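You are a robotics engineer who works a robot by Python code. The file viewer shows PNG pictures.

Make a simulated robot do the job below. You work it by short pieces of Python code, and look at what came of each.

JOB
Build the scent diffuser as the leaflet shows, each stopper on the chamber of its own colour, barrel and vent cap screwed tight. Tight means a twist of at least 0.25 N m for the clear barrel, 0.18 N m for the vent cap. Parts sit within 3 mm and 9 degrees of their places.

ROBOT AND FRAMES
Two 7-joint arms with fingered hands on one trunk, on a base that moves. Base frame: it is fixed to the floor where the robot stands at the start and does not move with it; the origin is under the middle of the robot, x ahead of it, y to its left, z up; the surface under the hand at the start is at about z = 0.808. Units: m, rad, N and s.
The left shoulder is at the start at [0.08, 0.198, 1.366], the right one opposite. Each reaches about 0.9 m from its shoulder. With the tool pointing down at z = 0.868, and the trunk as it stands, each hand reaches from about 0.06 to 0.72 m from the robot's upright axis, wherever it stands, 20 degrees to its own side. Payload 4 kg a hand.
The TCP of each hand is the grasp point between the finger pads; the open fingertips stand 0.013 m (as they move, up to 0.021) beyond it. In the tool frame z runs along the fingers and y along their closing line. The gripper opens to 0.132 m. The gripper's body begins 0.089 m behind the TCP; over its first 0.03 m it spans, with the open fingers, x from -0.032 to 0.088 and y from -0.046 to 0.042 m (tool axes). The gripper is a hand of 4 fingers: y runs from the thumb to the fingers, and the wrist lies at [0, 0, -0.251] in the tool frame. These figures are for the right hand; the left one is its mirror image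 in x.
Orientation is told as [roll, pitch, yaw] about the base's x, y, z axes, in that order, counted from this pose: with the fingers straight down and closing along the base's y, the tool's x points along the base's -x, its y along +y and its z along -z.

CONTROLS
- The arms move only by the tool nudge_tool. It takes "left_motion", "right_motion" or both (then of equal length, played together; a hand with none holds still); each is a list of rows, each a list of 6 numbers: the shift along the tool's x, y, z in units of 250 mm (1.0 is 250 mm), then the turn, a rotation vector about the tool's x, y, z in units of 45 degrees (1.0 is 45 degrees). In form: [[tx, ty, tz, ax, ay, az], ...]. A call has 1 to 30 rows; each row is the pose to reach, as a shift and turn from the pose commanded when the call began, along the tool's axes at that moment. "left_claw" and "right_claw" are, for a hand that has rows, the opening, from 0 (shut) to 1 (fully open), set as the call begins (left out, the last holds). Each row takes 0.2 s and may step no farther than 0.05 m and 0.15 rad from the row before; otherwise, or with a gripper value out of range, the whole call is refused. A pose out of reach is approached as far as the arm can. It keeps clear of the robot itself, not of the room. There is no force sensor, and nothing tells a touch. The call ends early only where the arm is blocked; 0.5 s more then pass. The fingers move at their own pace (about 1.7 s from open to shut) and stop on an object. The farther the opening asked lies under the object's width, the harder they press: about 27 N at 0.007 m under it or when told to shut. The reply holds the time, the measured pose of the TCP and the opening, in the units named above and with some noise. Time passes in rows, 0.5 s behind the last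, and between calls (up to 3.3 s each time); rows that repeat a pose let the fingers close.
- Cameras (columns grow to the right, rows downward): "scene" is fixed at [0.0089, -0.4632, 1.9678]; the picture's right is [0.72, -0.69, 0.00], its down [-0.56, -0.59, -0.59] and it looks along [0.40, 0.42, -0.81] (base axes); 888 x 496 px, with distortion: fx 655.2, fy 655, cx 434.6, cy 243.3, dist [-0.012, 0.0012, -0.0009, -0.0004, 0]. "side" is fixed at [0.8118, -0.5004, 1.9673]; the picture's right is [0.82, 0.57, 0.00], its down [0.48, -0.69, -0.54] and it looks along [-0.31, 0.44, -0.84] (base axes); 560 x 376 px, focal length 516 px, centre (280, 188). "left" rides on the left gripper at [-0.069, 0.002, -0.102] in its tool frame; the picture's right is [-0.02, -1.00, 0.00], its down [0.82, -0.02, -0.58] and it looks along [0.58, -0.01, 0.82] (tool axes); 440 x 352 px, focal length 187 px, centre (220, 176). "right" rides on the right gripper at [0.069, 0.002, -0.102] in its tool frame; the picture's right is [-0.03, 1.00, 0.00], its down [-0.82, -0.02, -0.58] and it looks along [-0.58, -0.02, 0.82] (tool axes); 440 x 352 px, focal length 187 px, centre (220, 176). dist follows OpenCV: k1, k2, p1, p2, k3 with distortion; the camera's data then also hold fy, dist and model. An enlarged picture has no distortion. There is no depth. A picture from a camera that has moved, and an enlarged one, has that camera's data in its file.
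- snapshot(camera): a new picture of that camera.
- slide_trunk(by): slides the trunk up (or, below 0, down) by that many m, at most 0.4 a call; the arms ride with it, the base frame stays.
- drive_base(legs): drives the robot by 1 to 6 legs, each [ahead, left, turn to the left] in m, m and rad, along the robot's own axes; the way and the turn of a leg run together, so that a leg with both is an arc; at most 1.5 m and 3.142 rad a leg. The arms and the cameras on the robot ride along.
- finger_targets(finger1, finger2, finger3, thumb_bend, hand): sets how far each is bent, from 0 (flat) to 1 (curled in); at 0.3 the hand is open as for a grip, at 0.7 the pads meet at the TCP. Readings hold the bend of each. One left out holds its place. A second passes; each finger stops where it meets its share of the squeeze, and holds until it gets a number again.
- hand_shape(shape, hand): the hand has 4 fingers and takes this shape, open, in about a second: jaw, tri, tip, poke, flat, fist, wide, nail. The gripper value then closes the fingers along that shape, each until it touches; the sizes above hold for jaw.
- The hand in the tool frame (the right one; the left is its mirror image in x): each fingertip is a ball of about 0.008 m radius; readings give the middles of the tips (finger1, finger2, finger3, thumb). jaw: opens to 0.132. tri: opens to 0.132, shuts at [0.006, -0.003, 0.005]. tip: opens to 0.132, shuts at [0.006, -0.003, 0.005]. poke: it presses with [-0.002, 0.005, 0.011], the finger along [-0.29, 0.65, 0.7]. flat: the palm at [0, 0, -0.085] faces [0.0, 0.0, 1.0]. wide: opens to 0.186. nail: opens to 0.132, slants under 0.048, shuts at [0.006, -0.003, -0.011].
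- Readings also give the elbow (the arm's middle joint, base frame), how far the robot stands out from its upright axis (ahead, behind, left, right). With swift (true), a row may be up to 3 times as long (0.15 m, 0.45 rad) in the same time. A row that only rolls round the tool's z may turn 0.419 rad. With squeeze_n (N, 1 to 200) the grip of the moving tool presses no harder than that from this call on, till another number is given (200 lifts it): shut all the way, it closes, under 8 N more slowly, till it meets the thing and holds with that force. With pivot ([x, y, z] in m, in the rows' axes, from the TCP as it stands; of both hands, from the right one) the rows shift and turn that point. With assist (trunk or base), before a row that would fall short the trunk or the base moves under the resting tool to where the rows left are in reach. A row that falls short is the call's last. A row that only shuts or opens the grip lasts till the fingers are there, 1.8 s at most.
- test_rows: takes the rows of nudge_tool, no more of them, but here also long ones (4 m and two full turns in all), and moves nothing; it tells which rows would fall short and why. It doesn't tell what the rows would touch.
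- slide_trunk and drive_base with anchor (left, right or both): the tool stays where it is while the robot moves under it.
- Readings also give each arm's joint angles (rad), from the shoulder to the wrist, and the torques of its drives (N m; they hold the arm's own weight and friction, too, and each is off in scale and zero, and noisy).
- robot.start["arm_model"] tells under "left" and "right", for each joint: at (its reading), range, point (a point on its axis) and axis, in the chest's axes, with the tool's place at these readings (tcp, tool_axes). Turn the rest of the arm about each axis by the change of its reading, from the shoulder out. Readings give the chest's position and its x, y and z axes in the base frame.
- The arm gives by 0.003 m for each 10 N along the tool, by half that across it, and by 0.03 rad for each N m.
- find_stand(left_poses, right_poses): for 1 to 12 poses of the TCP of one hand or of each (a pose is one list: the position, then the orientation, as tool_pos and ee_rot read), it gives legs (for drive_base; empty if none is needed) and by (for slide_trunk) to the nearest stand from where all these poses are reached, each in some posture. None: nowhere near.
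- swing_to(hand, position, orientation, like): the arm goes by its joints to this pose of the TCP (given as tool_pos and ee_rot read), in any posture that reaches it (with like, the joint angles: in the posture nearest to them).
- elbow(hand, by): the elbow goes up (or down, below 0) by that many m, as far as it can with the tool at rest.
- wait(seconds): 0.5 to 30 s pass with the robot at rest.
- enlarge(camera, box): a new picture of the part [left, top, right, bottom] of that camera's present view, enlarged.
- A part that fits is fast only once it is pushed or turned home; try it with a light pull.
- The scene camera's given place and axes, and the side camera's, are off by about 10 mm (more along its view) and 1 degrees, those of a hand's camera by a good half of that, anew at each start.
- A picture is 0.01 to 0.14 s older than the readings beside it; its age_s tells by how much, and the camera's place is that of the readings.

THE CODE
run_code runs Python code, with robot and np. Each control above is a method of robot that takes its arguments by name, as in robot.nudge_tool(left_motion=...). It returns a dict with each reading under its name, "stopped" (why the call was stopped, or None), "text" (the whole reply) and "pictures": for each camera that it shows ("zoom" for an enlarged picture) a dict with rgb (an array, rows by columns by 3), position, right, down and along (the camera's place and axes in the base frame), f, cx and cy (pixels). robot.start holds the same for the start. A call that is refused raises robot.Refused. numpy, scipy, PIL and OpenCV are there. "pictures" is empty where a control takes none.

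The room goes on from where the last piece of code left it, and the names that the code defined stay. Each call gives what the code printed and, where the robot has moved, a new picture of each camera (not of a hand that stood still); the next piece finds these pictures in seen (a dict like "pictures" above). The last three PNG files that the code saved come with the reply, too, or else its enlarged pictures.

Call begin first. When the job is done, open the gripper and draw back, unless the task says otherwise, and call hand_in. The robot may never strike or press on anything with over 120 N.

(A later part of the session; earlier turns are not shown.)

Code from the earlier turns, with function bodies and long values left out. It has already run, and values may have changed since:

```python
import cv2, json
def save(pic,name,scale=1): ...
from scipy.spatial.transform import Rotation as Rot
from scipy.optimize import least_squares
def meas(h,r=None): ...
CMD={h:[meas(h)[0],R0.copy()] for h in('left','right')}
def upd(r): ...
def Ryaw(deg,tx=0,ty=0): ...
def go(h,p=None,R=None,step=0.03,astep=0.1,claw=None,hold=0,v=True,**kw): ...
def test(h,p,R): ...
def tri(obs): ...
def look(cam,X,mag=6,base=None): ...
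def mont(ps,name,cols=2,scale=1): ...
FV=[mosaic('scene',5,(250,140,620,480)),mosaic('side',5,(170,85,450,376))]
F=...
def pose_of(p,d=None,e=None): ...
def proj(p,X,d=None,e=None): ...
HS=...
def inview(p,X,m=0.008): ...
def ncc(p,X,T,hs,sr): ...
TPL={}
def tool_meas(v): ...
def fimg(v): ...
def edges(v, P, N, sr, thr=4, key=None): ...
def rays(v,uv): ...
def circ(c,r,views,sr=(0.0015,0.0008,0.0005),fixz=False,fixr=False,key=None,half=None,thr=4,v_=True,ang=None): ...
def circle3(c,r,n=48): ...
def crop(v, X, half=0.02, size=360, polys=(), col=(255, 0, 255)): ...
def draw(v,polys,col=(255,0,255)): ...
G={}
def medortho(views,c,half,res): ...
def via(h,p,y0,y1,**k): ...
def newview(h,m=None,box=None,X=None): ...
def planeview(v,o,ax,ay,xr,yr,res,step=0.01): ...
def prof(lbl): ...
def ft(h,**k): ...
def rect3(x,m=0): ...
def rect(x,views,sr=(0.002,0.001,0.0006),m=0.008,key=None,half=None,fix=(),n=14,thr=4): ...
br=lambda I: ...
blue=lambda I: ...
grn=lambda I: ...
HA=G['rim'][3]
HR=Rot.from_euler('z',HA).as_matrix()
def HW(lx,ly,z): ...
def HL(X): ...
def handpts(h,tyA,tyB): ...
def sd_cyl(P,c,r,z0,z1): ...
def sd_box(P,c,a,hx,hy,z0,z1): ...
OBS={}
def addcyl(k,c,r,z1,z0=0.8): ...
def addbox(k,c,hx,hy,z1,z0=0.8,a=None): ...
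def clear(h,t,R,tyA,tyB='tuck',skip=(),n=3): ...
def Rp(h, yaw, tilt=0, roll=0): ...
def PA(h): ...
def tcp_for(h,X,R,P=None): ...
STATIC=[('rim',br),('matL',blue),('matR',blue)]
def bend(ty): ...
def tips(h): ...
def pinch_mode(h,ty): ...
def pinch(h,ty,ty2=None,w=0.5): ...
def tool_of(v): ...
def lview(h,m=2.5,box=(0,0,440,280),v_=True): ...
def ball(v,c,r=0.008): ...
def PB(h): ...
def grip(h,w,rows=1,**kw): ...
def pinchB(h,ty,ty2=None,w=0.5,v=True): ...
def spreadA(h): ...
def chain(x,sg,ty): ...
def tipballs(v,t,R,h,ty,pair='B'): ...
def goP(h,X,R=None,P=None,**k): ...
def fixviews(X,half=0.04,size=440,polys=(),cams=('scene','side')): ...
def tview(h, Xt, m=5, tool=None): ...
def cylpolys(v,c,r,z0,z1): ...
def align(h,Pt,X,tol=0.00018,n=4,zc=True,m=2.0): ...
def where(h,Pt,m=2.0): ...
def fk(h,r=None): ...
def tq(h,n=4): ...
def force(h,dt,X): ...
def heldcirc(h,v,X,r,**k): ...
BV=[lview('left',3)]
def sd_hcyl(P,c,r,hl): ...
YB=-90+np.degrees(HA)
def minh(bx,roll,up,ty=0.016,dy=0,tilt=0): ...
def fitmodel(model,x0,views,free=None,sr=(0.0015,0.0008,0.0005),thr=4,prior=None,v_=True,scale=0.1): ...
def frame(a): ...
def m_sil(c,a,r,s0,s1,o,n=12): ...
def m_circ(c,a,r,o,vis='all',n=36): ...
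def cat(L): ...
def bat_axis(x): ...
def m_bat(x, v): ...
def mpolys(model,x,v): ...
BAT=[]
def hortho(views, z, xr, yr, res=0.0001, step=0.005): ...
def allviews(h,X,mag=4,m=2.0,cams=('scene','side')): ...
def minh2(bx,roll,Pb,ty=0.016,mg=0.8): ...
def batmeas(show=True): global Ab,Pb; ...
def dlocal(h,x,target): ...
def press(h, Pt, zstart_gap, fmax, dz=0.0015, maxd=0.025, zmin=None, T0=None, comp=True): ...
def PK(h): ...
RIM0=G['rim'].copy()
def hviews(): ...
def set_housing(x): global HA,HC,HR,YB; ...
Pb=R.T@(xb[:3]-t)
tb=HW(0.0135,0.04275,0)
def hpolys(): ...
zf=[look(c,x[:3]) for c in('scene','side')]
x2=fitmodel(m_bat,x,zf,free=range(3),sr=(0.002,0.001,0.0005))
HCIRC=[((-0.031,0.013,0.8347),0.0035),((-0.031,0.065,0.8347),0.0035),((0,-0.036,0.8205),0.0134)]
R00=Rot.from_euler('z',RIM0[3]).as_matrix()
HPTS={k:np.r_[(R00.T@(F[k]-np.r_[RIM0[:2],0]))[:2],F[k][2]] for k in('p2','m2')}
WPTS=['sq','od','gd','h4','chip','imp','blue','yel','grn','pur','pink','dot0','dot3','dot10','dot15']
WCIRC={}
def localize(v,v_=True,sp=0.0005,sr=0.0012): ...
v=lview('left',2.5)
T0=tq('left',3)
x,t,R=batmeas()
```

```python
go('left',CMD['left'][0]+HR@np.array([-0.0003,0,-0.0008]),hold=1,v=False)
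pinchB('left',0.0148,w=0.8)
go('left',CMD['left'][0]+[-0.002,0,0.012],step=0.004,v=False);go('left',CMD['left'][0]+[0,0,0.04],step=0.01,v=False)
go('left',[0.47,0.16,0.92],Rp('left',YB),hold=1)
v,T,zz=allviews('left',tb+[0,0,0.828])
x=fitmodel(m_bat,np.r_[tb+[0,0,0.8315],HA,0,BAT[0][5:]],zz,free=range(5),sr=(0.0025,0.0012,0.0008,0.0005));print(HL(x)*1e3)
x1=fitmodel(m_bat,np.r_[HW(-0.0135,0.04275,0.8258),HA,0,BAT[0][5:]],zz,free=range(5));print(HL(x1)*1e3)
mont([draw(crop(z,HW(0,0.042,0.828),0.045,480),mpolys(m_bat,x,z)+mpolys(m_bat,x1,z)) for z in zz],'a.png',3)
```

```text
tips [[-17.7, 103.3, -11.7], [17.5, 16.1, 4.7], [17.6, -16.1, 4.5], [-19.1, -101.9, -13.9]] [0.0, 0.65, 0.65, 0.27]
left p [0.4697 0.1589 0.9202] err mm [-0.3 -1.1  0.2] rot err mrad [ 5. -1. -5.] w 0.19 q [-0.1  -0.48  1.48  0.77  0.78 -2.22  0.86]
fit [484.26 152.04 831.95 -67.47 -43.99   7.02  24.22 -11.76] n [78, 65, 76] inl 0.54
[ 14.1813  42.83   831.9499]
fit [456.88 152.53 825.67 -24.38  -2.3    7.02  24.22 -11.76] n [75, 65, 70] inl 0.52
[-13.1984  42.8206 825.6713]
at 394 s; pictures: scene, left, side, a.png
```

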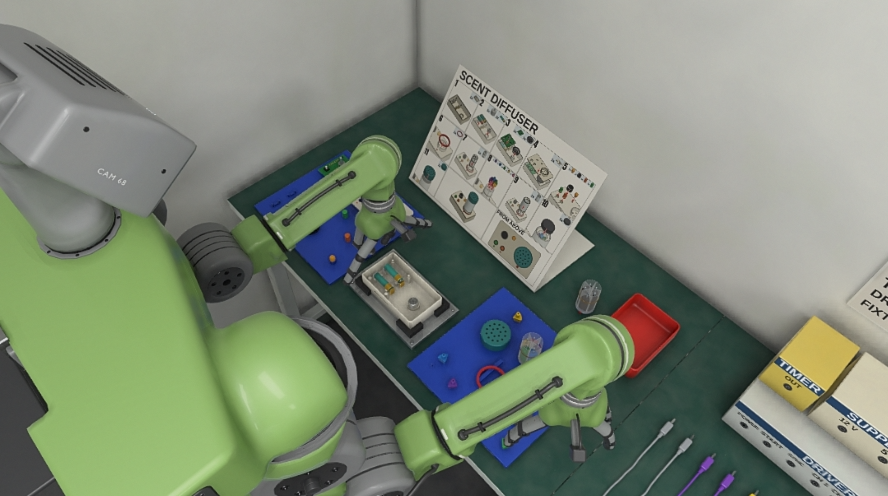

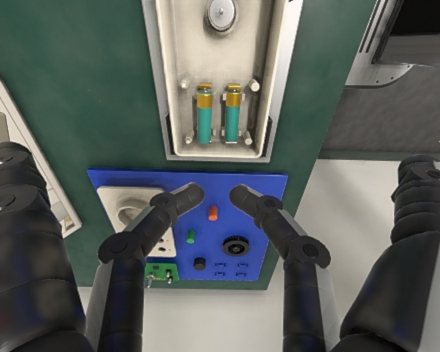

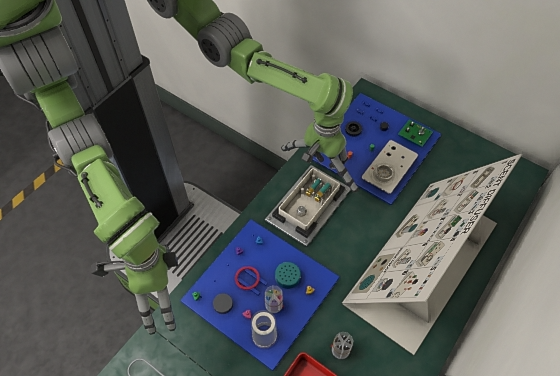

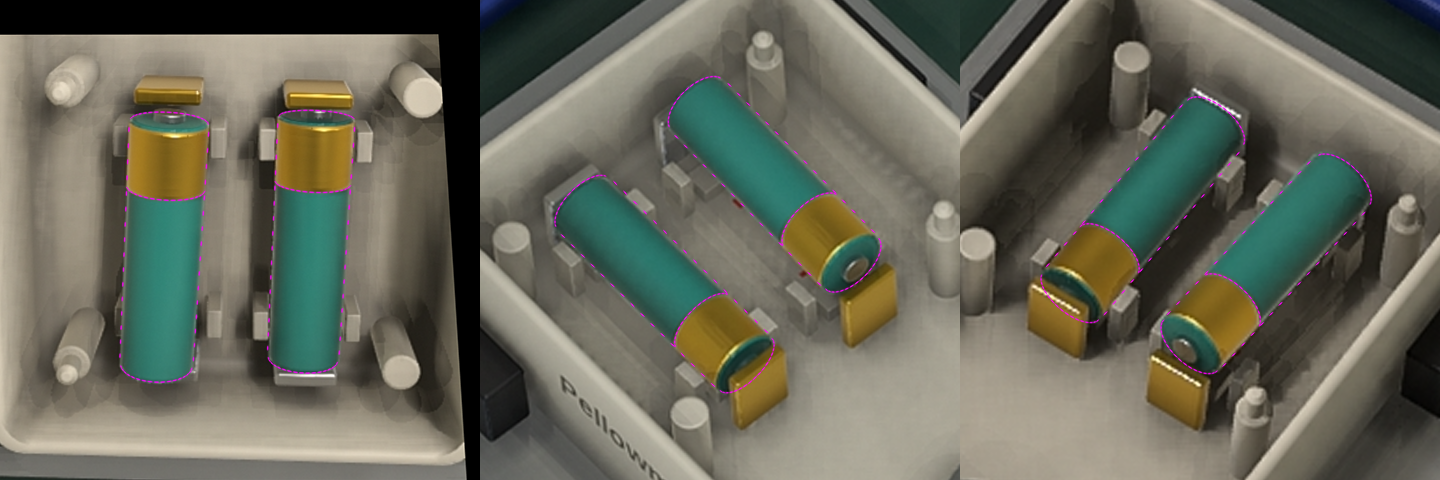

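```python
def press(h,Pt,fmax,dz=0.0015,maxd=0.025,zmin=None,T0=None,comp=0.00012,vb=True):
    if T0 is None: T0=tq(h,3)
    c0=CMD[h][0].copy();dxy=np.zeros(2);out=[]
    for i in range(int(round(maxd/dz))):
        go(h,CMD[h][0]+np.r_[dxy,-dz],step=0.001,hold=1,v=False)
        X=meas(h)[0]+meas(h)[1]@Pt;Fz=force(h,tq(h,2)-T0,X);Xk=fk(h)[0]+meas(h)[1]@Pt
        dxy=-comp*np.sign(Fz[:2])*np.maximum(np.abs(Fz[:2])-1,0)
        out.append('%.1f/%.1f/%.1f:(%.0f,%.0f,%.1f)'%((CMD[h][0]+CMD[h][1]@Pt)[2]*1e3,X[2]*1e3,Xk[2]*1e3,*Fz))
        if -Fz[2]>fmax: break
        if zmin and X[2]<zmin: out.append('below zmin');break
    print('cmd/meas/fk z:F ',' '.join(out))
    return c0
upd(robot.hand_shape(shape='poke',hand='left'));upd(robot.wait(seconds=1.0));print(tips('left')[3])
R=Rp('left',-180+np.degrees(HA));Xc=x[:3]+[0,0,0.007]
goP('left',Xc+[0,0,0.04],R,PK('left'));goP('left',Xc+[0,0,0.003],R,PK('left'),step=0.008,hold=1)
v,t,R=align('left',PK('left'),Xc+[0,0,0.003],tol=0.0004,n=2)
c0=press('left',PK('left'),20,maxd=0.024,zmin=0.828)
go('left',c0+[0,0,0.003],step=0.005,v=False)
goP('left',x1[:3]+[0,0,0.016],None,PK('left'),v=False);goP('left',x1[:3]+[0,0,0.009],None,PK('left'),hold=1)
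c0=press('left',PK('left'),20,maxd=0.016,zmin=0.828)
go('left',c0+[0,0,0.07],step=0.008,hold=1)
upd(robot.hand_shape(shape='jaw',hand='left'))
go('left',[0.48,0.25,0.93],Ryaw(-180),hold=1)
xr=rect(G['rim'],hviews(),key=br,half='far',fix=(2,4,5),n=30);set_housing(xr)
v,T,zz=allviews('left',HW(0,0.042,0.828))
xs=[fitmodel(m_bat,np.r_[HW(b,0.04275,0.8256),HA,0,BAT[0][5:]],zz,free=range(5)) for b in(-0.0135,0.0135)];print([HL(x)*1e3 for x in xs])
mont([draw(crop(z,HW(0,0.042,0.828),0.045,440),mpolys(m_bat,xs[0],z)+mpolys(m_bat,xs[1],z)) for z in zz],'a.png',3)
```

```text
[ 0.0002 -0.0001  0.0053]
left p [0.485  0.1514 0.8931] err mm [ 0.7 -0.6  0.4] rot err mrad [ 5.  2. -0.] w 0.0 q [-0.11 -0.31  1.18  0.93  0.8  -2.25 -0.67]
left p [0.484  0.1532 0.8558] err mm [-0.3  1.2  0.1] rot err mrad [5. 3. 2.] w 0.0 q [-0.11 -0.27  1.04  0.96  0.74 -2.14 -0.73]
 align [0.22 0.26 0.24] rot [3.7 2.1 1.7]
cmd/meas/fk z:F  840.4/841.4/842.2:(0,0,-0.9) 838.9/839.0/840.6:(-0,-0,-1.4) 837.4/839.6/838.7:(1,-0,-3.9) 835.9/838.5/839.3:(0,-1,-4.9) 834.4/836.8/837.9:(2,-1,-5.7) 832.9/834.9/836.7:(3,-1,-7.8) 831.4/833.4/835.4:(1,1,-5.8) 829.9/832.9/833.1:(3,-0,-10.0) 828.4/833.5/833.1:(1,-0,-10.9) 826.9/833.5/832.8:(1,-1,-12.8) 825.4/832.5/834.1:(3,-2,-15.3) 823.9/832.3/833.2:(4,-1,-17.6) 822.4/832.3/833.8:(2,-3,-21.2)
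left p [0.4581 0.1529 0.8487] err mm [1.2 0.4 0.2] rot err mrad [4. 2. 1.] w 0.0 q [-0.12 -0.39  1.08  1.03  0.73 -2.13 -0.73]
cmd/meas/fk z:F  833.2/834.5/833.7:(1,-0,-2.6) 831.7/832.6/833.9:(1,-1,-4.1) 830.2/832.6/834.8:(3,-1,-8.3) 828.7/832.2/835.8:(4,-1,-10.8) 827.2/832.6/833.8:(4,-1,-13.5) 825.7/833.0/834.5:(3,-2,-16.5) 824.2/833.6/834.2:(3,-2,-19.2) 822.7/834.0/833.9:(3,-2,-21.3)
left p [0.457 0.153 0.918] err mm [ 0.1  0.5 -0.5] rot err mrad [3. 1. 2.] w 0.0 q [-0.12 -0.46  1.31  1.01  0.88 -2.36 -0.59]
left p [0.4793 0.2511 0.9311] err mm [-0.7  1.1  1.1] rot err mrad [ 1. -1.  1.] w 0.1315 q [ 0.13 -0.34  1.28  0.95  0.91 -2.4  -0.8 ]
rect [469.21 108.98 846.1  -18.76  43.99  78.04] deg -1.07 n 120 inl 0.68
housing [469.29 109.34] -1.08
fit [457.04 152.47 825.54 -29.35   3.46   7.02  24.22 -11.76] n [74, 69, 69] inl 0.5
fit [483.88 151.94 825.35 -17.32 -10.8    7.02  24.22 -11.76] n [70, 64, 72] inl 0.5
[array([-13.0602,  42.8936, 825.5406]), array([ 13.7858,  42.8687, 825.3485])]
at 443 s; pictures: scene, left, side, a.png
```

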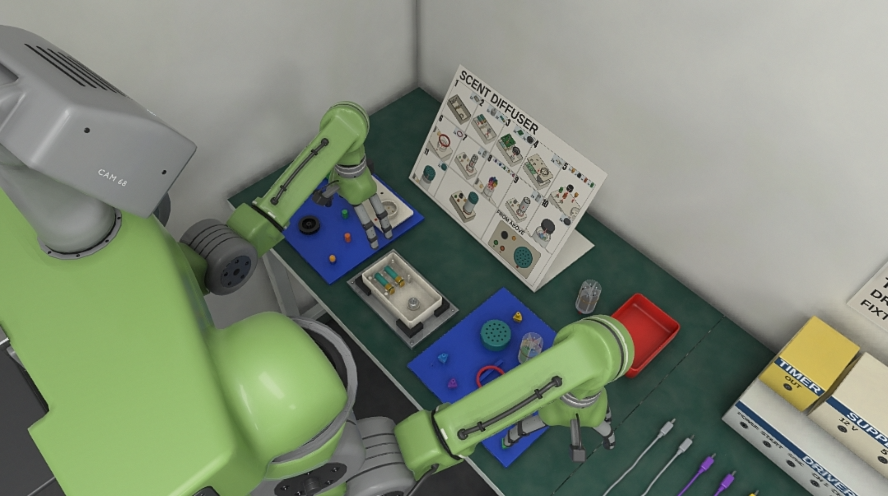

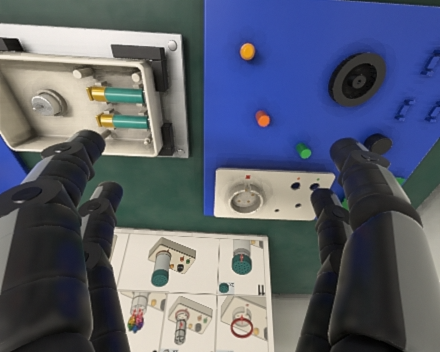

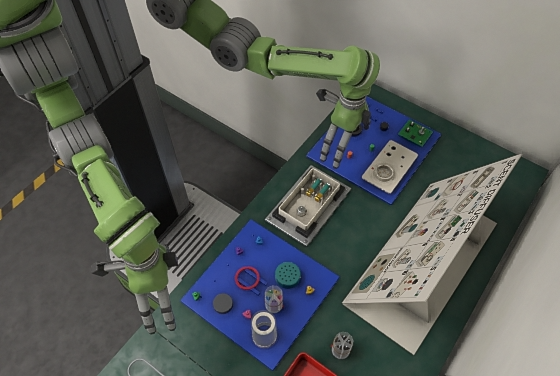

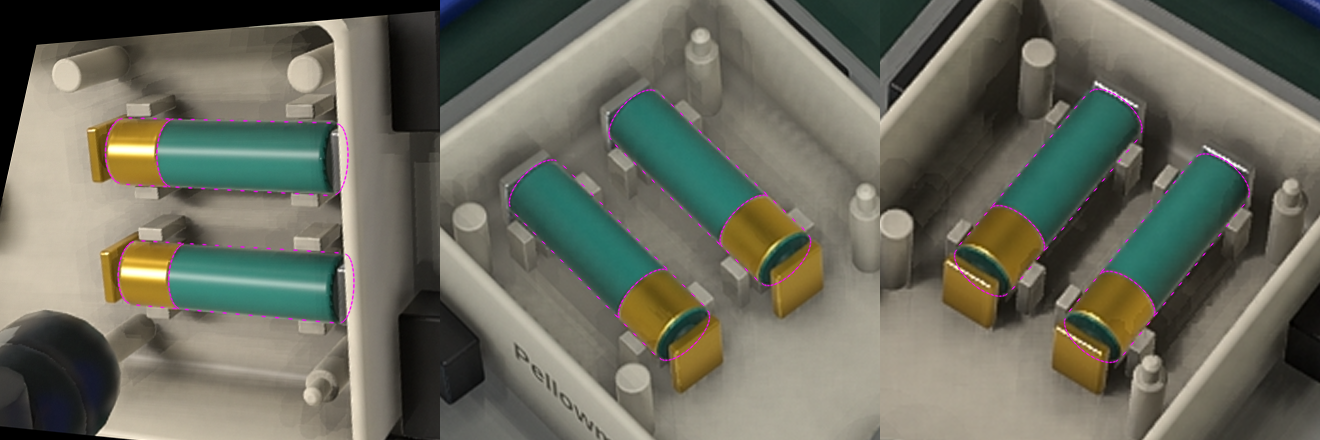

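```python
for b,k in((-0.0135,'inbat1'),(0.0135,'inbat2')): OBS[k]=lambda P,b=b:sd_hcyl(P,HW(b,0.0425,0.8255),0.007,0.025)
HPTS={}
pinv=[look(c,HW(0.031,0.039,0.838)) for c in('scene','side')]
go('left',[0.56,0.41,0.92],Ryaw(-180),hold=1);pv=[lview('left',4,(110,0,440,240)),BV[2]]
go('left',[0.58,0.47,0.91],Ryaw(-100),hold=1);pv.append(lview('left',4,(110,0,330,240)))
pv+=[look(c,[0.59,0.474,0.82]) for c in('scene','side')]
sh,e=tri([(FV[0],np.array((362,73))/0.8),(FV[1],np.array((1138,194))/0.9)]);print(sh,e)
mont([crop(z,[0.592,0.474,0.824],0.048,440) for z in pv[:3]+FV[:1]]+[crop(z,HW(0.031,0.039,0.838),0.035,440) for z in pinv],'a.png',4)
```

```text
left p [0.5591 0.412  0.9195] err mm [-0.9  2.  -0.5] rot err mrad [ 1. -1. -1.] w 0.1315 q [ 0.42  0.3   0.8   0.66  0.78 -2.2  -1.21]
loc [-0.15 -0.27  0.43 -0.14  0.1   0.12] n 97 4 med 0.079
tool by vision - cmd [-0.69  1.3  -0.43] [ 1.8 -2.  -0.9]
left p [0.5803 0.4705 0.9106] err mm [0.3 0.5 0.6] rot err mrad [ 2.  3. -1.] w 0.1315 q [ 0.5   0.58  0.68  0.33  0.63 -1.94 -0.04]
loc [-0.15 -0.43 -0.44 -0.33 -0.05  0.02] n 62 1 med 0.073
tool by vision - cmd [0.67 0.57 0.95] [ 2.2  0.9 -0.2]
[0.6043 0.4802 0.8415] [0.0867 0.0867]
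at 449 s; pictures: scene, left, side, a.png
```

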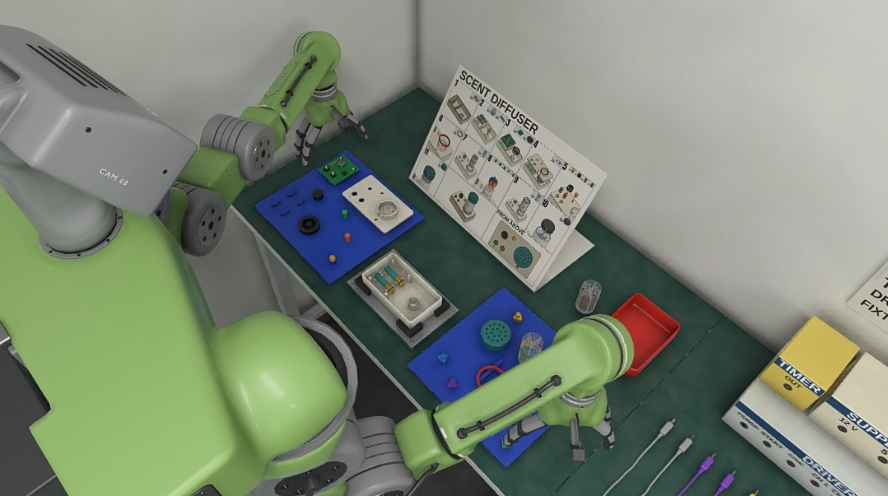

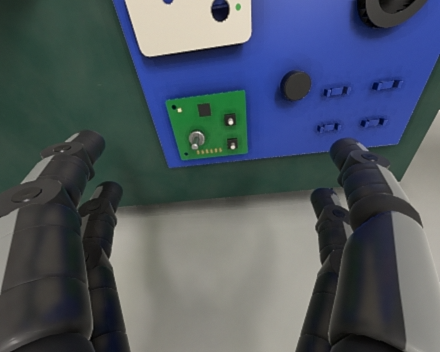

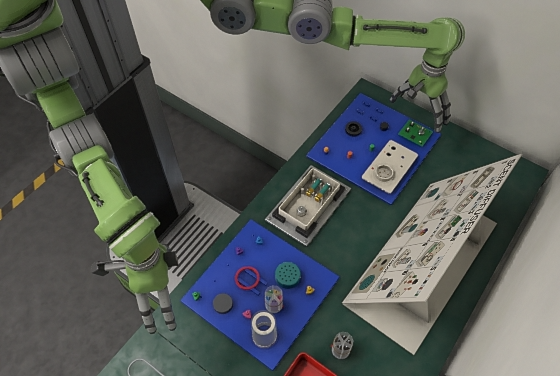

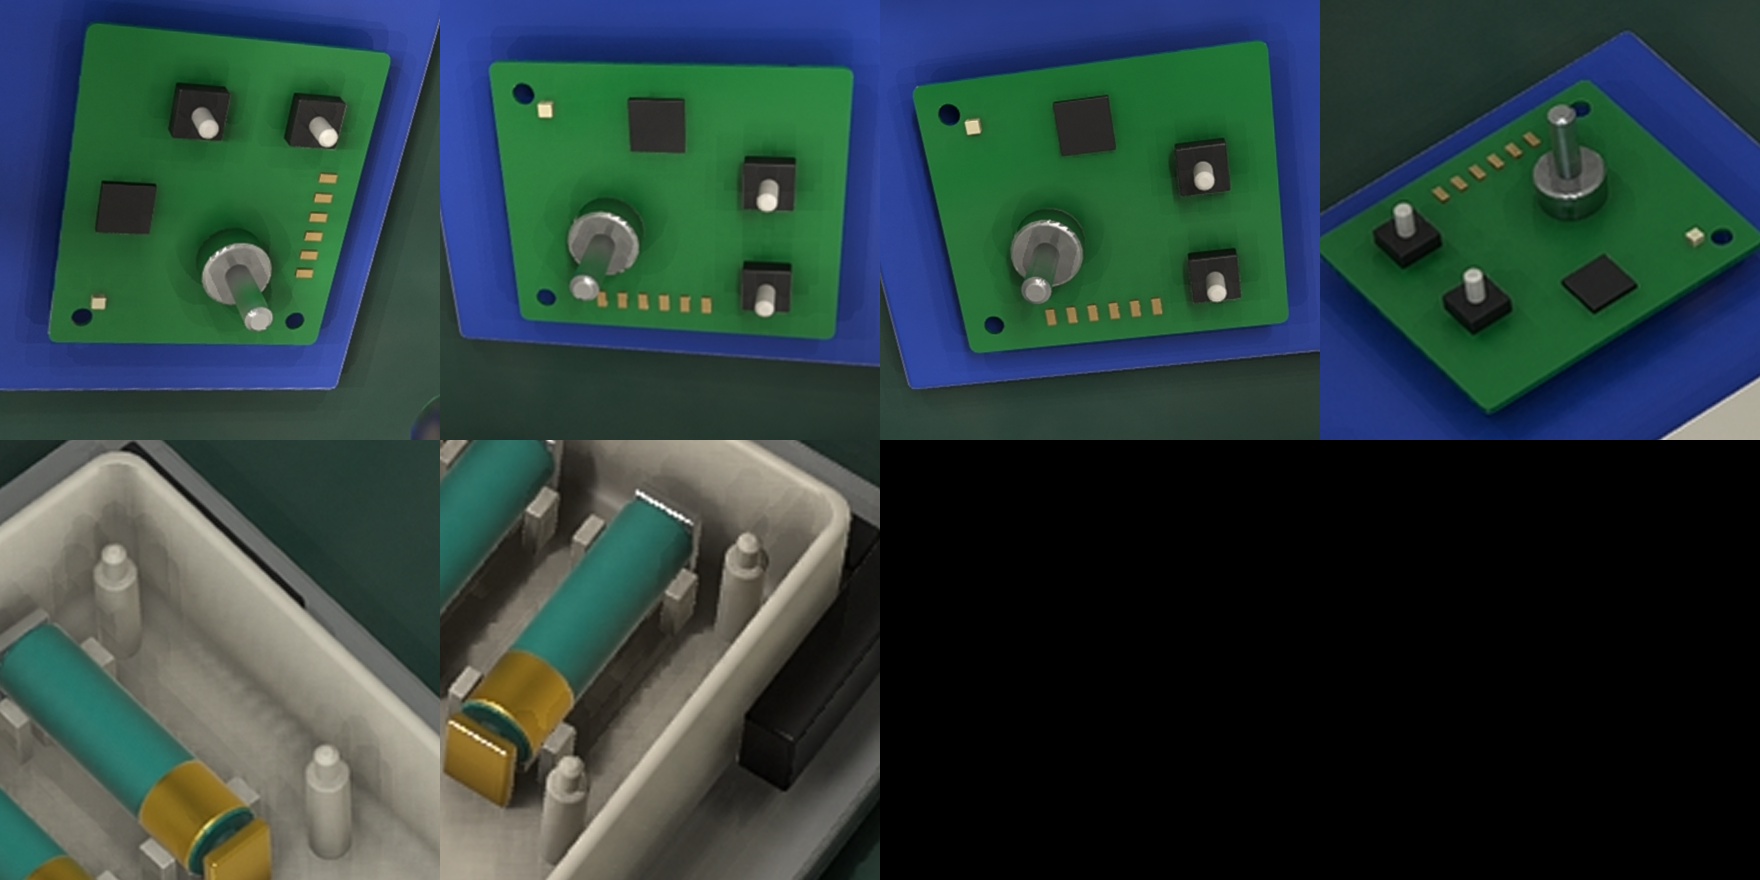

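```python
hA=circ([0.6222,0.4998,0.818],0.0023,pv,sr=(0.001,0.0006,0.0004));hB=circ([0.6213,0.4478,0.818],0.0023,pv,sr=(0.001,0.0006,0.0004))
pot=circ([0.6047,0.4797,0.8255],0.008,pv,sr=(0.0015,0.0008,0.0005));shf=circ([0.6047,0.4797,0.8413],0.003,pv,sr=(0.0012,0.0006,0.0004))
G['pcb']=rect([0.5907,0.4739,0.818,-0.0187,0.038,0.033],pv,key=grn,m=0.004,thr=2,half='far')
chip=rect([0.5923,0.4545,0.819,-0.0187,0.006,0.006],pv,key=lambda I:-I[...,1],m=0.001,thr=2,half='far',n=8)
sw=[circ([0.569,y,0.8285],0.002,pv,sr=(0.002,0.001,0.0005)) for y in(0.4935,0.4675)]
pins=[tri([(crop(pinv[0],HW(0.031,0.039,0.838),0.035,440),a),(crop(pinv[1],HW(0.031,0.039,0.838),0.035,440),b)]) for a,b in(((113,111),(308,100)),((326,312),(131,323)))]
print([(HL(p)*1e3,e) for p,e in pins])
mont([crop(z,[0.592,0.474,0.824],0.048,440,[circle3(c,c[3]) for c in [hA,hB,pot,shf]+sw]+[rect3(G['pcb']),rect3(chip)]) for z in pv[:4]],'a.png',4)
Xp=shf[:3]+[0,0,-0.005]
for yaw in(-60,-66,-90,-180,-246):
    R=Rp('left',yaw);print(yaw,clear('left',Xp-R@PB('left'),R,'wide',0.014),test('left',Xp-R@PB('left'),R)[:150].split('\n')[0])
```

```text
circ [622.17 499.33 818.42   2.37] n 344 inl 0.77
circ [621.15 447.31 818.41   2.35] n 350 inl 0.82
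circ [604.78 479.67 825.7    8.01] n 328 inl 0.74
circ [604.81 479.72 843.63   2.98] n 337 inl 0.7
rect [  560.37 -1134.32   817.96   -18.89    38.21  1641.84] deg -1.08 n 75 inl 0.81
rect [592.41 454.53 819.86 -14.25   5.82   5.33] deg -0.82 n 56 inl 0.7
circ [568.96 492.35 829.44   2.01] n 352 inl 0.81
circ [568.48 466.34 829.43   2.01] n 350 inl 0.78
[(array([ 30.7696,  64.8859, 840.7934]), array([0.101, 0.101])), (array([ 30.9075,  13.0813, 840.7291]), array([0.0405, 0.0405]))]
code17:70: RuntimeWarning: invalid value encountered in cast
  else: cv2.polylines(im,[np.round(uv*16).astype(np.int32)],False,col,1,cv2.LINE_AA,4)
-60 [(21.6, 'matL'), (25.2, 'lid'), (40.1, 'gb')] every row is in reach
-66 [(21.6, 'matL'), (28.8, 'lid'), (37.7, 'knob')] every row is in reach
-90 [(21.6, 'matL'), (24.8, 'knob'), (56.8, 'lid')] every row is in reach
-180 [(21.6, 'matL'), (23.3, 'lid'), (50.1, 'gb')] every row is in reach
-246 [(21.6, 'matL'), (28.4, 'knob'), (59.5, 'lid')] left hand would fall short: row 1 (row 1: the arm is stretched; short by 0.004 m and 0.052 rad; the last pose is in reach with the trunk moved by -0.0
at 449 s; pictures: scene, side, a.png
```

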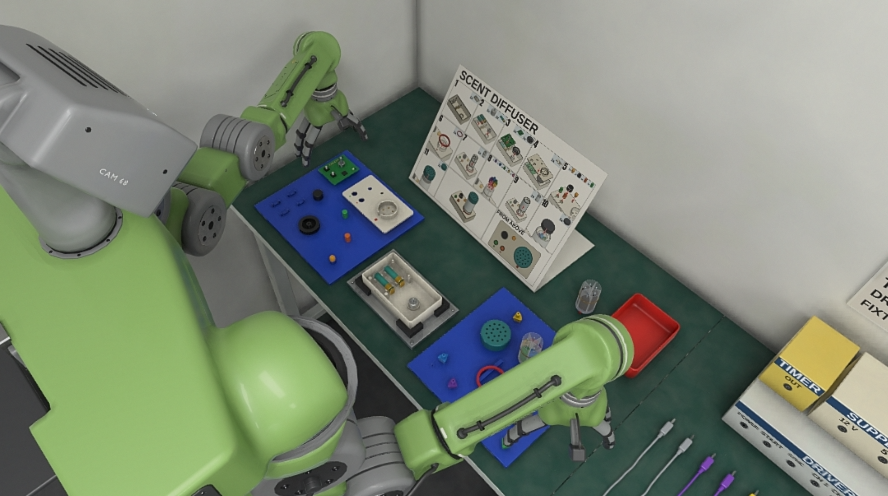

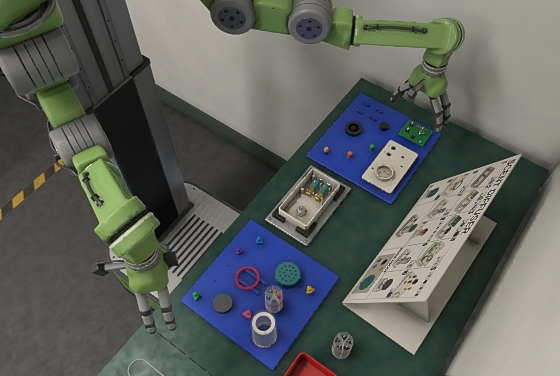

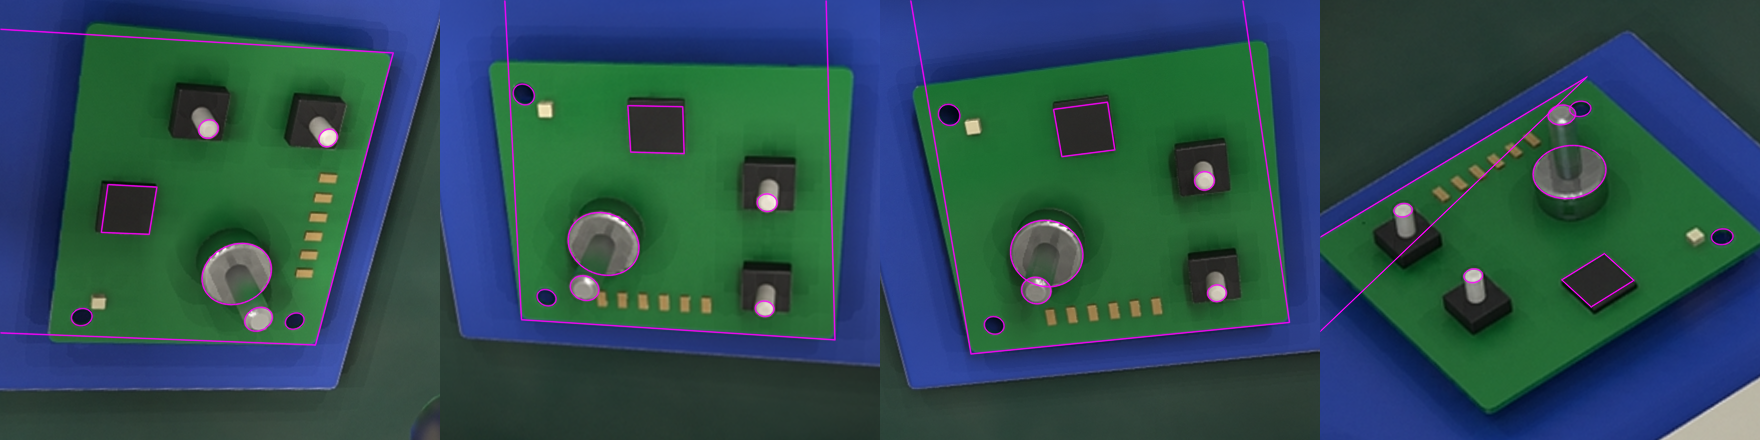

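```python
def rigid(circles=(),segs=(),sils=()):
    def model(x,v):
        o,_=pose_of(v);R=Rot.from_rotvec(x[3:6]).as_matrix();t=x[:3];a=R[:,2];L=[]
        for c,r,vis in circles: L+=m_circ(t+R@np.array(c),a,r,o,vis,n=int(np.clip(r*4000,16,48)))
        for c,r,z0,z1 in sils: L+=m_sil(t+R@np.r_[c,0],a,r,z0,z1,o,10)
        for p0,p1,zt,zb in segs:   # outline, counter-clockwise; top edge if far, bottom edge if near
            p0=np.array(p0);p1=np.array(p1);n=max(4,int(np.linalg.norm(p1-p0)/0.004));d=(p1-p0)/np.linalg.norm(p1-p0);N=R@np.array([d[1],-d[0],0]);T=R@np.r_[d,0]
            P2=p0+(p1-p0)*np.linspace(0,1,n)[:,None];far=(t+R@np.r_[p0,zt]-o)@N>0
            for z,m in((zt,far),(zb,not far)):
                if z is None: continue
                L.append((t+np.c_[P2,np.full(n,z)]@R.T,np.tile(N,(n,1)),np.tile(T,(n,1)),np.full(n,m)))
        return cat(L)
    return model
def rsegs(hx,hy,m,zt,zb): return [((hx,-hy+m),(hx,hy-m),zt,zb),((hx-m,hy),(-hx+m,hy),zt,zb),((-hx,hy-m),(-hx,-hy+m),zt,zb),((-hx+m,-hy),(hx-m,-hy),zt,zb)]
m_pcb=rigid([((0.031,0.026,0),0.00236,'all'),((0.031,-0.026,0),0.00236,'all'),((0.014,0.006,0.0073),0.008,'all'),((-0.022,0.018,0.011),0.002,'all'),((-0.022,-0.008,0.011),0.002,'all')],rsegs(0.0381,0.0331,0.004,0,-0.0018))
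xp=fitmodel(m_pcb,[0.59067,0.47393,0.8184,0,0,-0.0196],pv,thr=3)
WPTS.remove('chip');OBS.pop('pcb')
go('left',[0.58,0.47,0.91],Ryaw(-67.6))
grip('left',0.016);spreadA('left');pinchB('left',0.0155)
R=Rp('left',-67.6);Xp=np.r_[shf[:2],0.8375]
goP('left',Xp+[0,0,0.04],R);goP('left',Xp+[0,0,0.018],step=0.01,hold=1)
v,t,R=align('left',PB('left'),Xp+[0,0,0.018],tol=0.0004,n=2)
go('left',CMD['left'][0]+[0,0,-0.018],step=0.005,hold=1)
v,t,R=align('left',PB('left'),Xp,tol=0.0003,n=3)
mont([crop(v,Xp,0.05,400,tipballs(v,t,R,'left',0.0155)+mpolys(m_pcb,xp,v))]+fixviews(Xp,size=400),'b.png',3)
```

```text
fit [590.66 473.96 818.37  -3.2   -0.51 -19.92] n [146, 153, 158, 146, 153] inl 0.73
left p [0.5815 0.4716 0.9098] err mm [ 1.5  1.6 -0.2] rot err mrad [ 2.  4. -1.] w 0.1315 q [ 0.5   0.58  0.71  0.27  0.61 -1.91  0.51]
tips [[-18.3, 10.7, 3.7], [17.8, 11.2, 3.7], [18.2, -11.1, 3.4], [-18.2, -15.5, 3.7]] w 0.0165
tips [[-18.7, 103.9, -12.9], [17.8, 14.9, 4.7], [18.4, -15.4, 5.0], [-19.2, -98.3, -11.2]] [0.01, 0.66, 0.65, 0.29]
left p [0.6139 0.4637 0.8816] err mm [ 2.2  0.6 -0.9] rot err mrad [-3.  3. -2.] w 0.1873 q [ 0.46  0.84  0.36  0.23  0.53 -1.72  0.45]
left p [0.6127 0.4635 0.8619] err mm [1.  0.4 1.4] rot err mrad [-2. -1. -2.] w 0.1873 q [ 0.46  0.91  0.23  0.23  0.49 -1.64  0.41]
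 align [-0.32 -0.35 -0.5 ] rot [-1.8 -0.9 -2.8]
 align [-0.27 -0.17 -0.42] rot [-1.8 -0.6 -2.8]
left p [0.6119 0.4635 0.8428] err mm [0.5 0.7 0.8] rot err mrad [-2. -1. -2.] w 0.1873 q [ 0.46  1.03  0.04  0.2   0.45 -1.52  0.37]
 align [0.49 0.07 0.43] rot [-1.5 -0.  -2.3]
 align [-0.33  0.14 -0.57] rot [-1.2 -0.9 -2.5]
 align [-0.13 -0.43 -0.05] rot [-2.2 -0.2 -1.8]
at 463 s; pictures: scene, left, side, b.png
```

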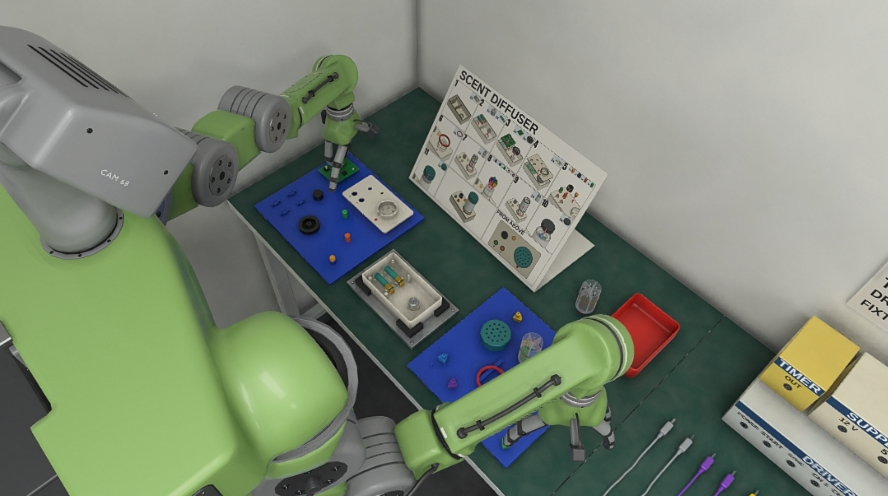

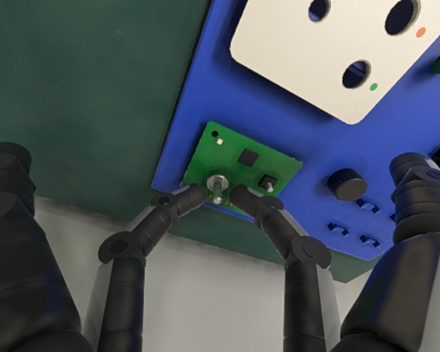

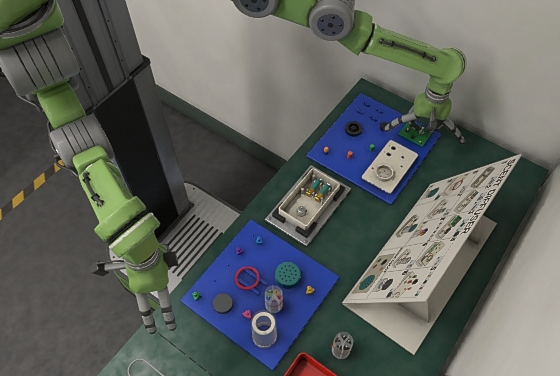

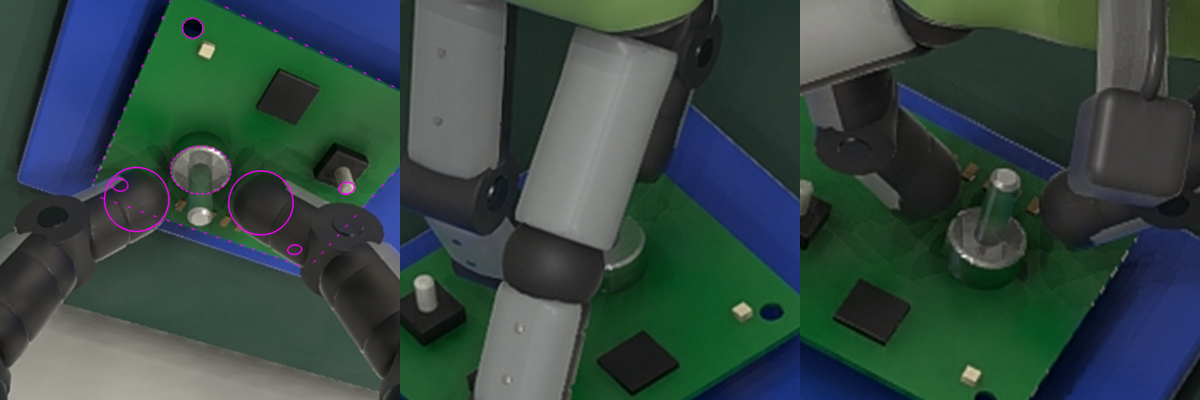

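```python
pinchB('left',0.0072,w=1.0)
go('left',CMD['left'][0]+[0,0,0.025],step=0.004,hold=2)
def fingermask(z,h,t,R,tyA,tyB,grow=0.001):
    P,r=handpts(h,tyA,tyB);W=t+P@R.T;o,Rc=pose_of(z);m=np.zeros(z['rgb'].shape[:2],np.uint8)
    if z['cam']==h: W=W[:-1];r=r[:-1]
    else:
        B=np.array([[0,0,zz] for zz in np.linspace(-0.10,-0.25,8)]);W=np.vstack([W,t+B@R.T]);r=np.r_[r,np.full(8,0.045)]
    for p,rr in zip(W,r):
        if ((p-o)@Rc)[2]<0.015: continue
        uv=proj(z,ball(z,p,rr+grow))
        if np.abs(uv).max()<1e4: cv2.fillConvexPoly(m,np.round(uv).astype(np.int32),1)
    z['mask']=m>0
HELD={}
def held(h,model,x0=None,free=range(6),tyA='wide',tyB=0.01,show=True,half=0.055,mag=3,sr=(0.002,0.001,0.0006),thr=3,cams=('scene','side'),prior=None,extra=()):
    if x0 is None:
        t,R=CMD[h];Pt,Rt=HELD[h];x0=np.r_[t+R@Pt,Rot.from_matrix(R@Rt).as_rotvec()];pred=True
    else: pred=False
    v,(t,R),zz=allviews(h,x0[:3],mag,cams=cams);zz=zz+list(extra)
    if pred: x0=np.r_[t+R@Pt,Rot.from_matrix(R@Rt).as_rotvec()]
    for z in zz: fingermask(z,h,t,R,tyA,tyB)
    x=fitmodel(model,x0,zz,free=free,sr=sr,thr=thr,v_=False,prior=prior or [0.002]*3+[0.05]*3)
    Rx=Rot.from_rotvec(x[3:6]).as_matrix();new=(R.T@(x[:3]-t),R.T@Rx)
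    e=Rot.from_matrix(HR.T@Rx).as_euler('xyz',degrees=True)
    print('held local',np.round(HL(x)*1e3,2),'ang',np.round(e,2),'| in hand',np.round(new[0]*1e3,2),'lag',np.round((t-CMD[h][0])*1e3,2))
    HELD[h]=new
    if show: mont([draw(crop(z,x[:3],half,480 if len(zz)<4 else 430),mpolys(model,x,z)) for z in zz],'a.png',len(zz))
    return x,t,R
x,t,R=held('left',m_pcb,xp+[0,0,0.025,0,0,0],sr=(0.003,0.0015,0.0008,0.0005))
```

```text
tips [[-18.7, 103.9, -12.9], [18.7, 8.9, 6.4], [18.1, -9.0, 6.4], [-19.2, -98.3, -11.2]] [0.01, 0.69, 0.69, 0.3]
left p [0.6123 0.4633 0.8673] err mm [0.8 0.3 0.4] rot err mrad [-2. -1. -2.] w 0.1873 q [ 0.47  0.87  0.23  0.33  0.53 -1.72  0.45]
held local [114.5  366.03 842.49] ang [-0.52 -0.2   0.25] | in hand [ 17.12 -15.36  25.02] lag [-0.17  0.22  0.63]
at 467 s; pictures: scene, left, side, a.png
```

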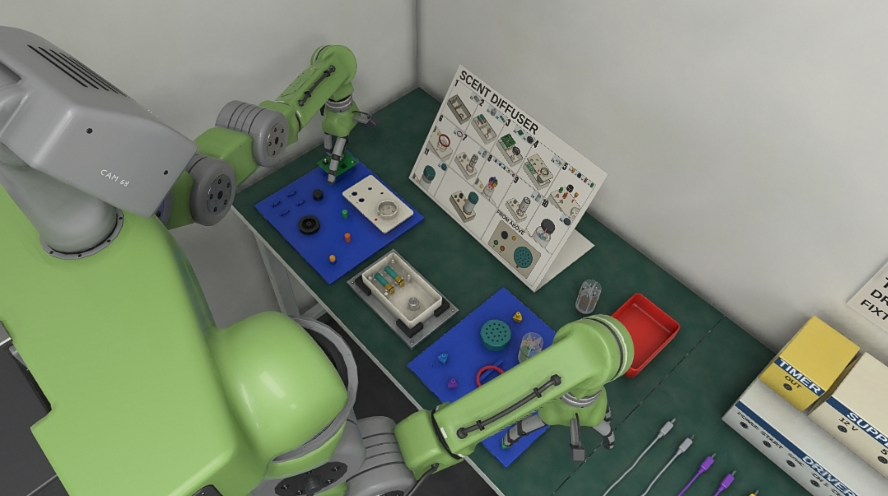

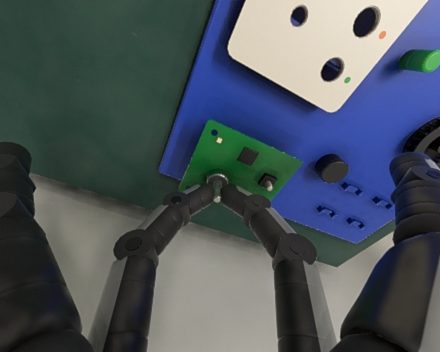

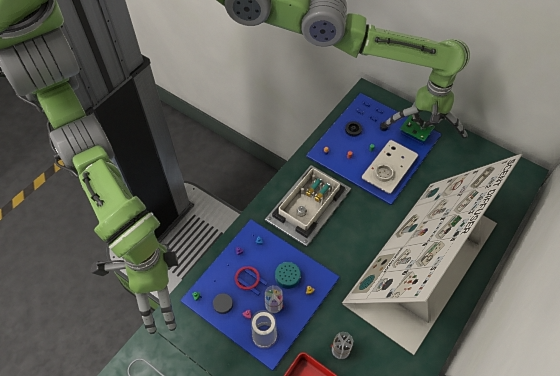

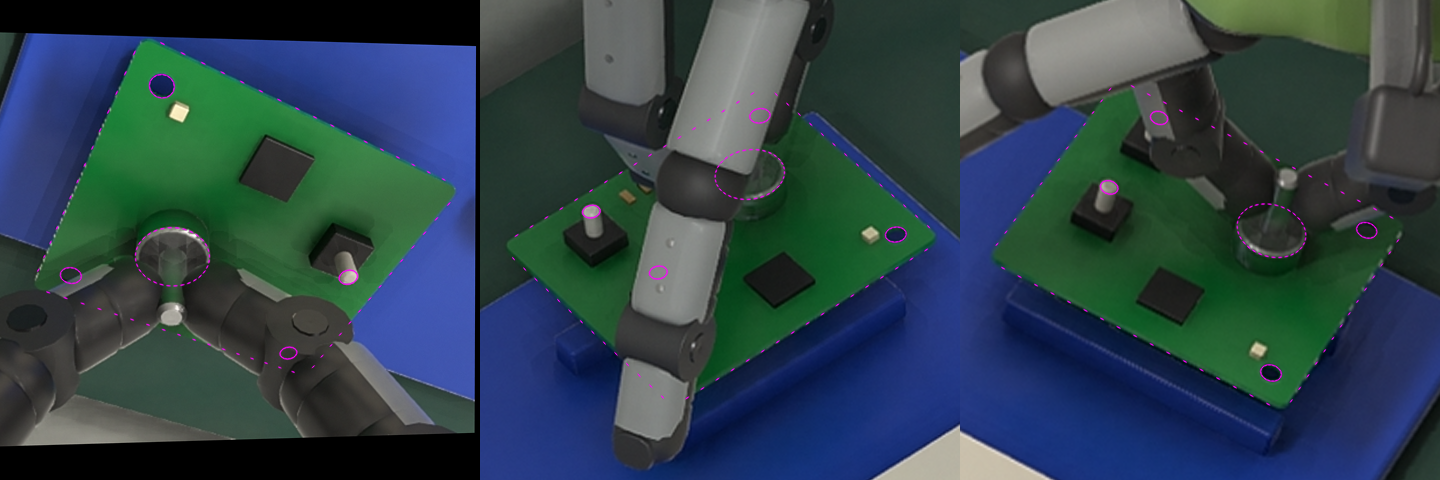

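```python
def put(h,X,Ro,**k):
    Pt,Rt=HELD[h];R=Ro@Rt.T;return go(h,np.array(X[:3])-R@Pt,R,**k)
def fixpose(h,x,X,Ro,gain=1.0,step=0.003,rot=True):
    Pt,Rt=HELD[h];p,R=CMD[h];dR=Rot.from_matrix(Ro@Rot.from_rotvec(x[3:6]).as_matrix().T).as_rotvec() if rot else np.zeros(3)
    if np.linalg.norm(dR)<0.004: dR=np.zeros(3)
    Rn=Rot.from_rotvec(dR*gain).as_matrix()@R;Xn=p+R@Pt+gain*(np.array(X[:3])-x[:3])
    go(h,Xn-Rn@Pt,Rn,step=step,astep=0.02,hold=1,v=False)
go('left',CMD['left'][0]+[-0.02,-0.01,0.045],step=0.015,v=False)
go('left',[0.50,0.40,0.92],step=0.015,v=False)
put('left',HW(0,0.039,0.89),HR,step=0.02)
put('left',HW(0,0.039,0.858),HR,step=0.008,hold=1)
x,t,R=held('left',m_pcb,show=False)
fixpose('left',x,HW(0,0.039,0.8455),HR);x,t,R=held('left',m_pcb,show=False)
fixpose('left',x,HW(0,0.039,0.8440),HR,0.8);x,t,R=held('left',m_pcb)
```

```text
left p [0.4906 0.138  0.9164] err mm [-0.1 -0.   1.5] rot err mrad [ 1. -1.  4.] w 0.1873 q [-0.15 -0.3   1.28  0.84  0.83 -2.3   1.37]
left p [0.4914 0.1382 0.8814] err mm [ 0.7  0.2 -1.5] rot err mrad [ 1.  2. -3.] w 0.1873 q [-0.15 -0.27  1.15  0.88  0.78 -2.21  1.31]
held local [  0.08  39.   856.85] ang [ 0.18 -0.1   0.05] | in hand [ 16.75 -15.3   25.25] lag [-0.12  0.22 -0.96]
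held local [ -0.16  38.55 846.21] ang [ 0.19 -0.32 -0.06] | in hand [ 16.7  -15.22  25.25] lag [-0.39 -0.21 -0.24]
held local [  0.08  39.14 844.95] ang [-0.16 -0.35 -0.01] | in hand [ 16.65 -15.21  25.21] lag [-0.42 -0.02  0.29]
at 478 s; pictures: scene, left, side, a.png
```

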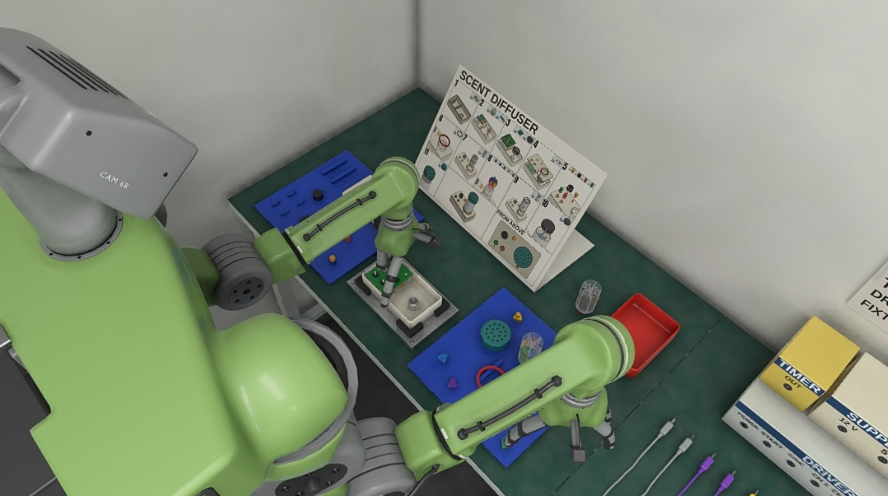

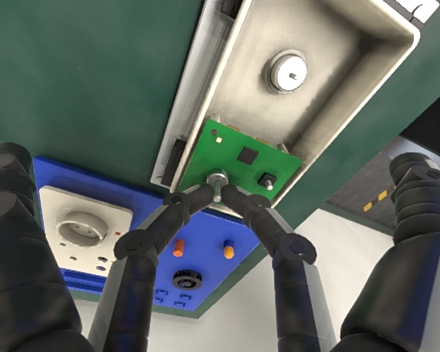

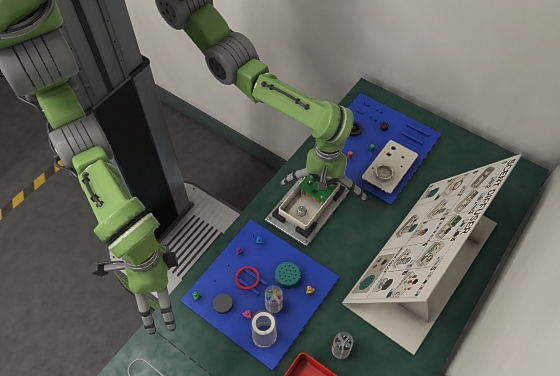

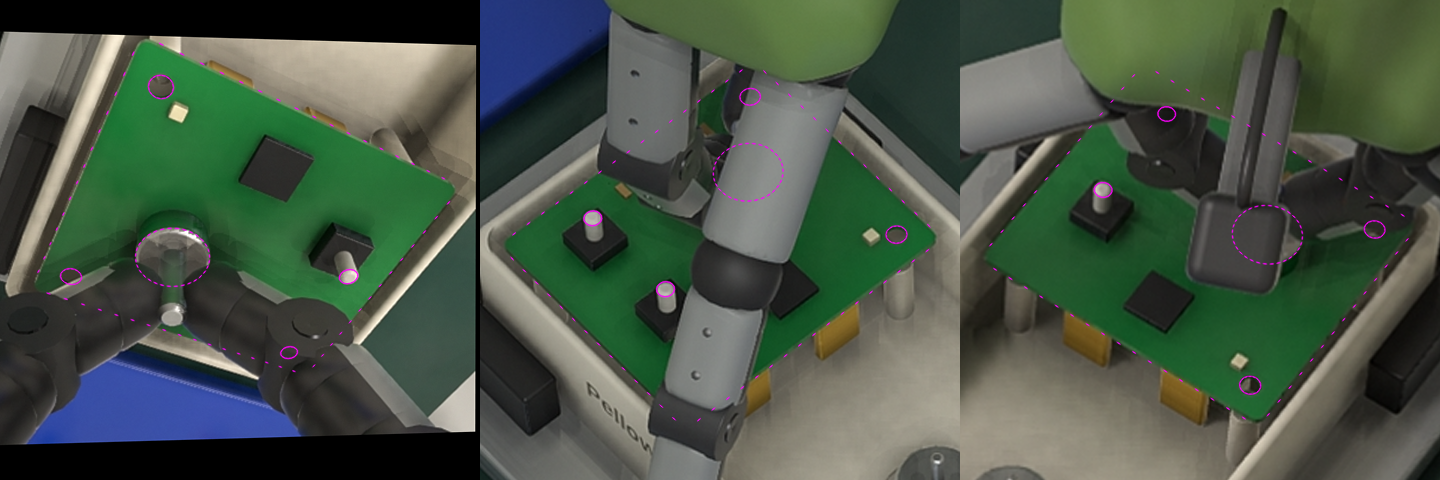

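```python
T0=tq('left',3)
for dz in(-0.003,-0.002,-0.002,-0.0015,-0.0015):
    go('left',CMD['left'][0]+[0,0,dz],step=0.001,hold=1,v=False)
    x,t,R=held('left',m_pcb);Fz=force('left',tq('left',2)-T0,x);print('F',np.round(Fz,1))
    if Fz[2]<-4 or np.abs(x[3:5]).max()>0.04: break
```

```text
held local [  1.07  38.79 841.26] ang [-0.27 -0.45 -0.05] | in hand [ 16.59 -15.15  25.13] lag [ 0.49 -0.35 -0.48]
F [ 0.  -0.1  0.3]
held local [  0.46  39.32 840.02] ang [ 0.05 -0.01 -0.01] | in hand [ 16.9  -15.3   25.42] lag [ 0.13 -0.05  0.58]
F [ 0.  -0.1  0.1]
held local [  0.26  39.17 838.21] ang [-0.14 -0.51  0.08] | in hand [ 16.61 -15.12  25.16] lag [-0.36  0.03  0.52]
F [-0.1 -0.1 -0.1]
held local [  0.41  38.91 836.33] ang [-0.38  0.2   0.09] | in hand [ 16.8  -15.56  25.18] lag [ 0.28 -0.25  0.16]
F [-0.1 -0.7  0.1]
held local [  0.4   38.8  836.23] ang [-0.37  0.02 -0.04] | in hand [ 16.54 -15.36  24.35] lag [-0.02 -0.26  0.71]
F [-1.1 -0.7 -1.3]
at 486 s; pictures: scene, left, side, a.png
```

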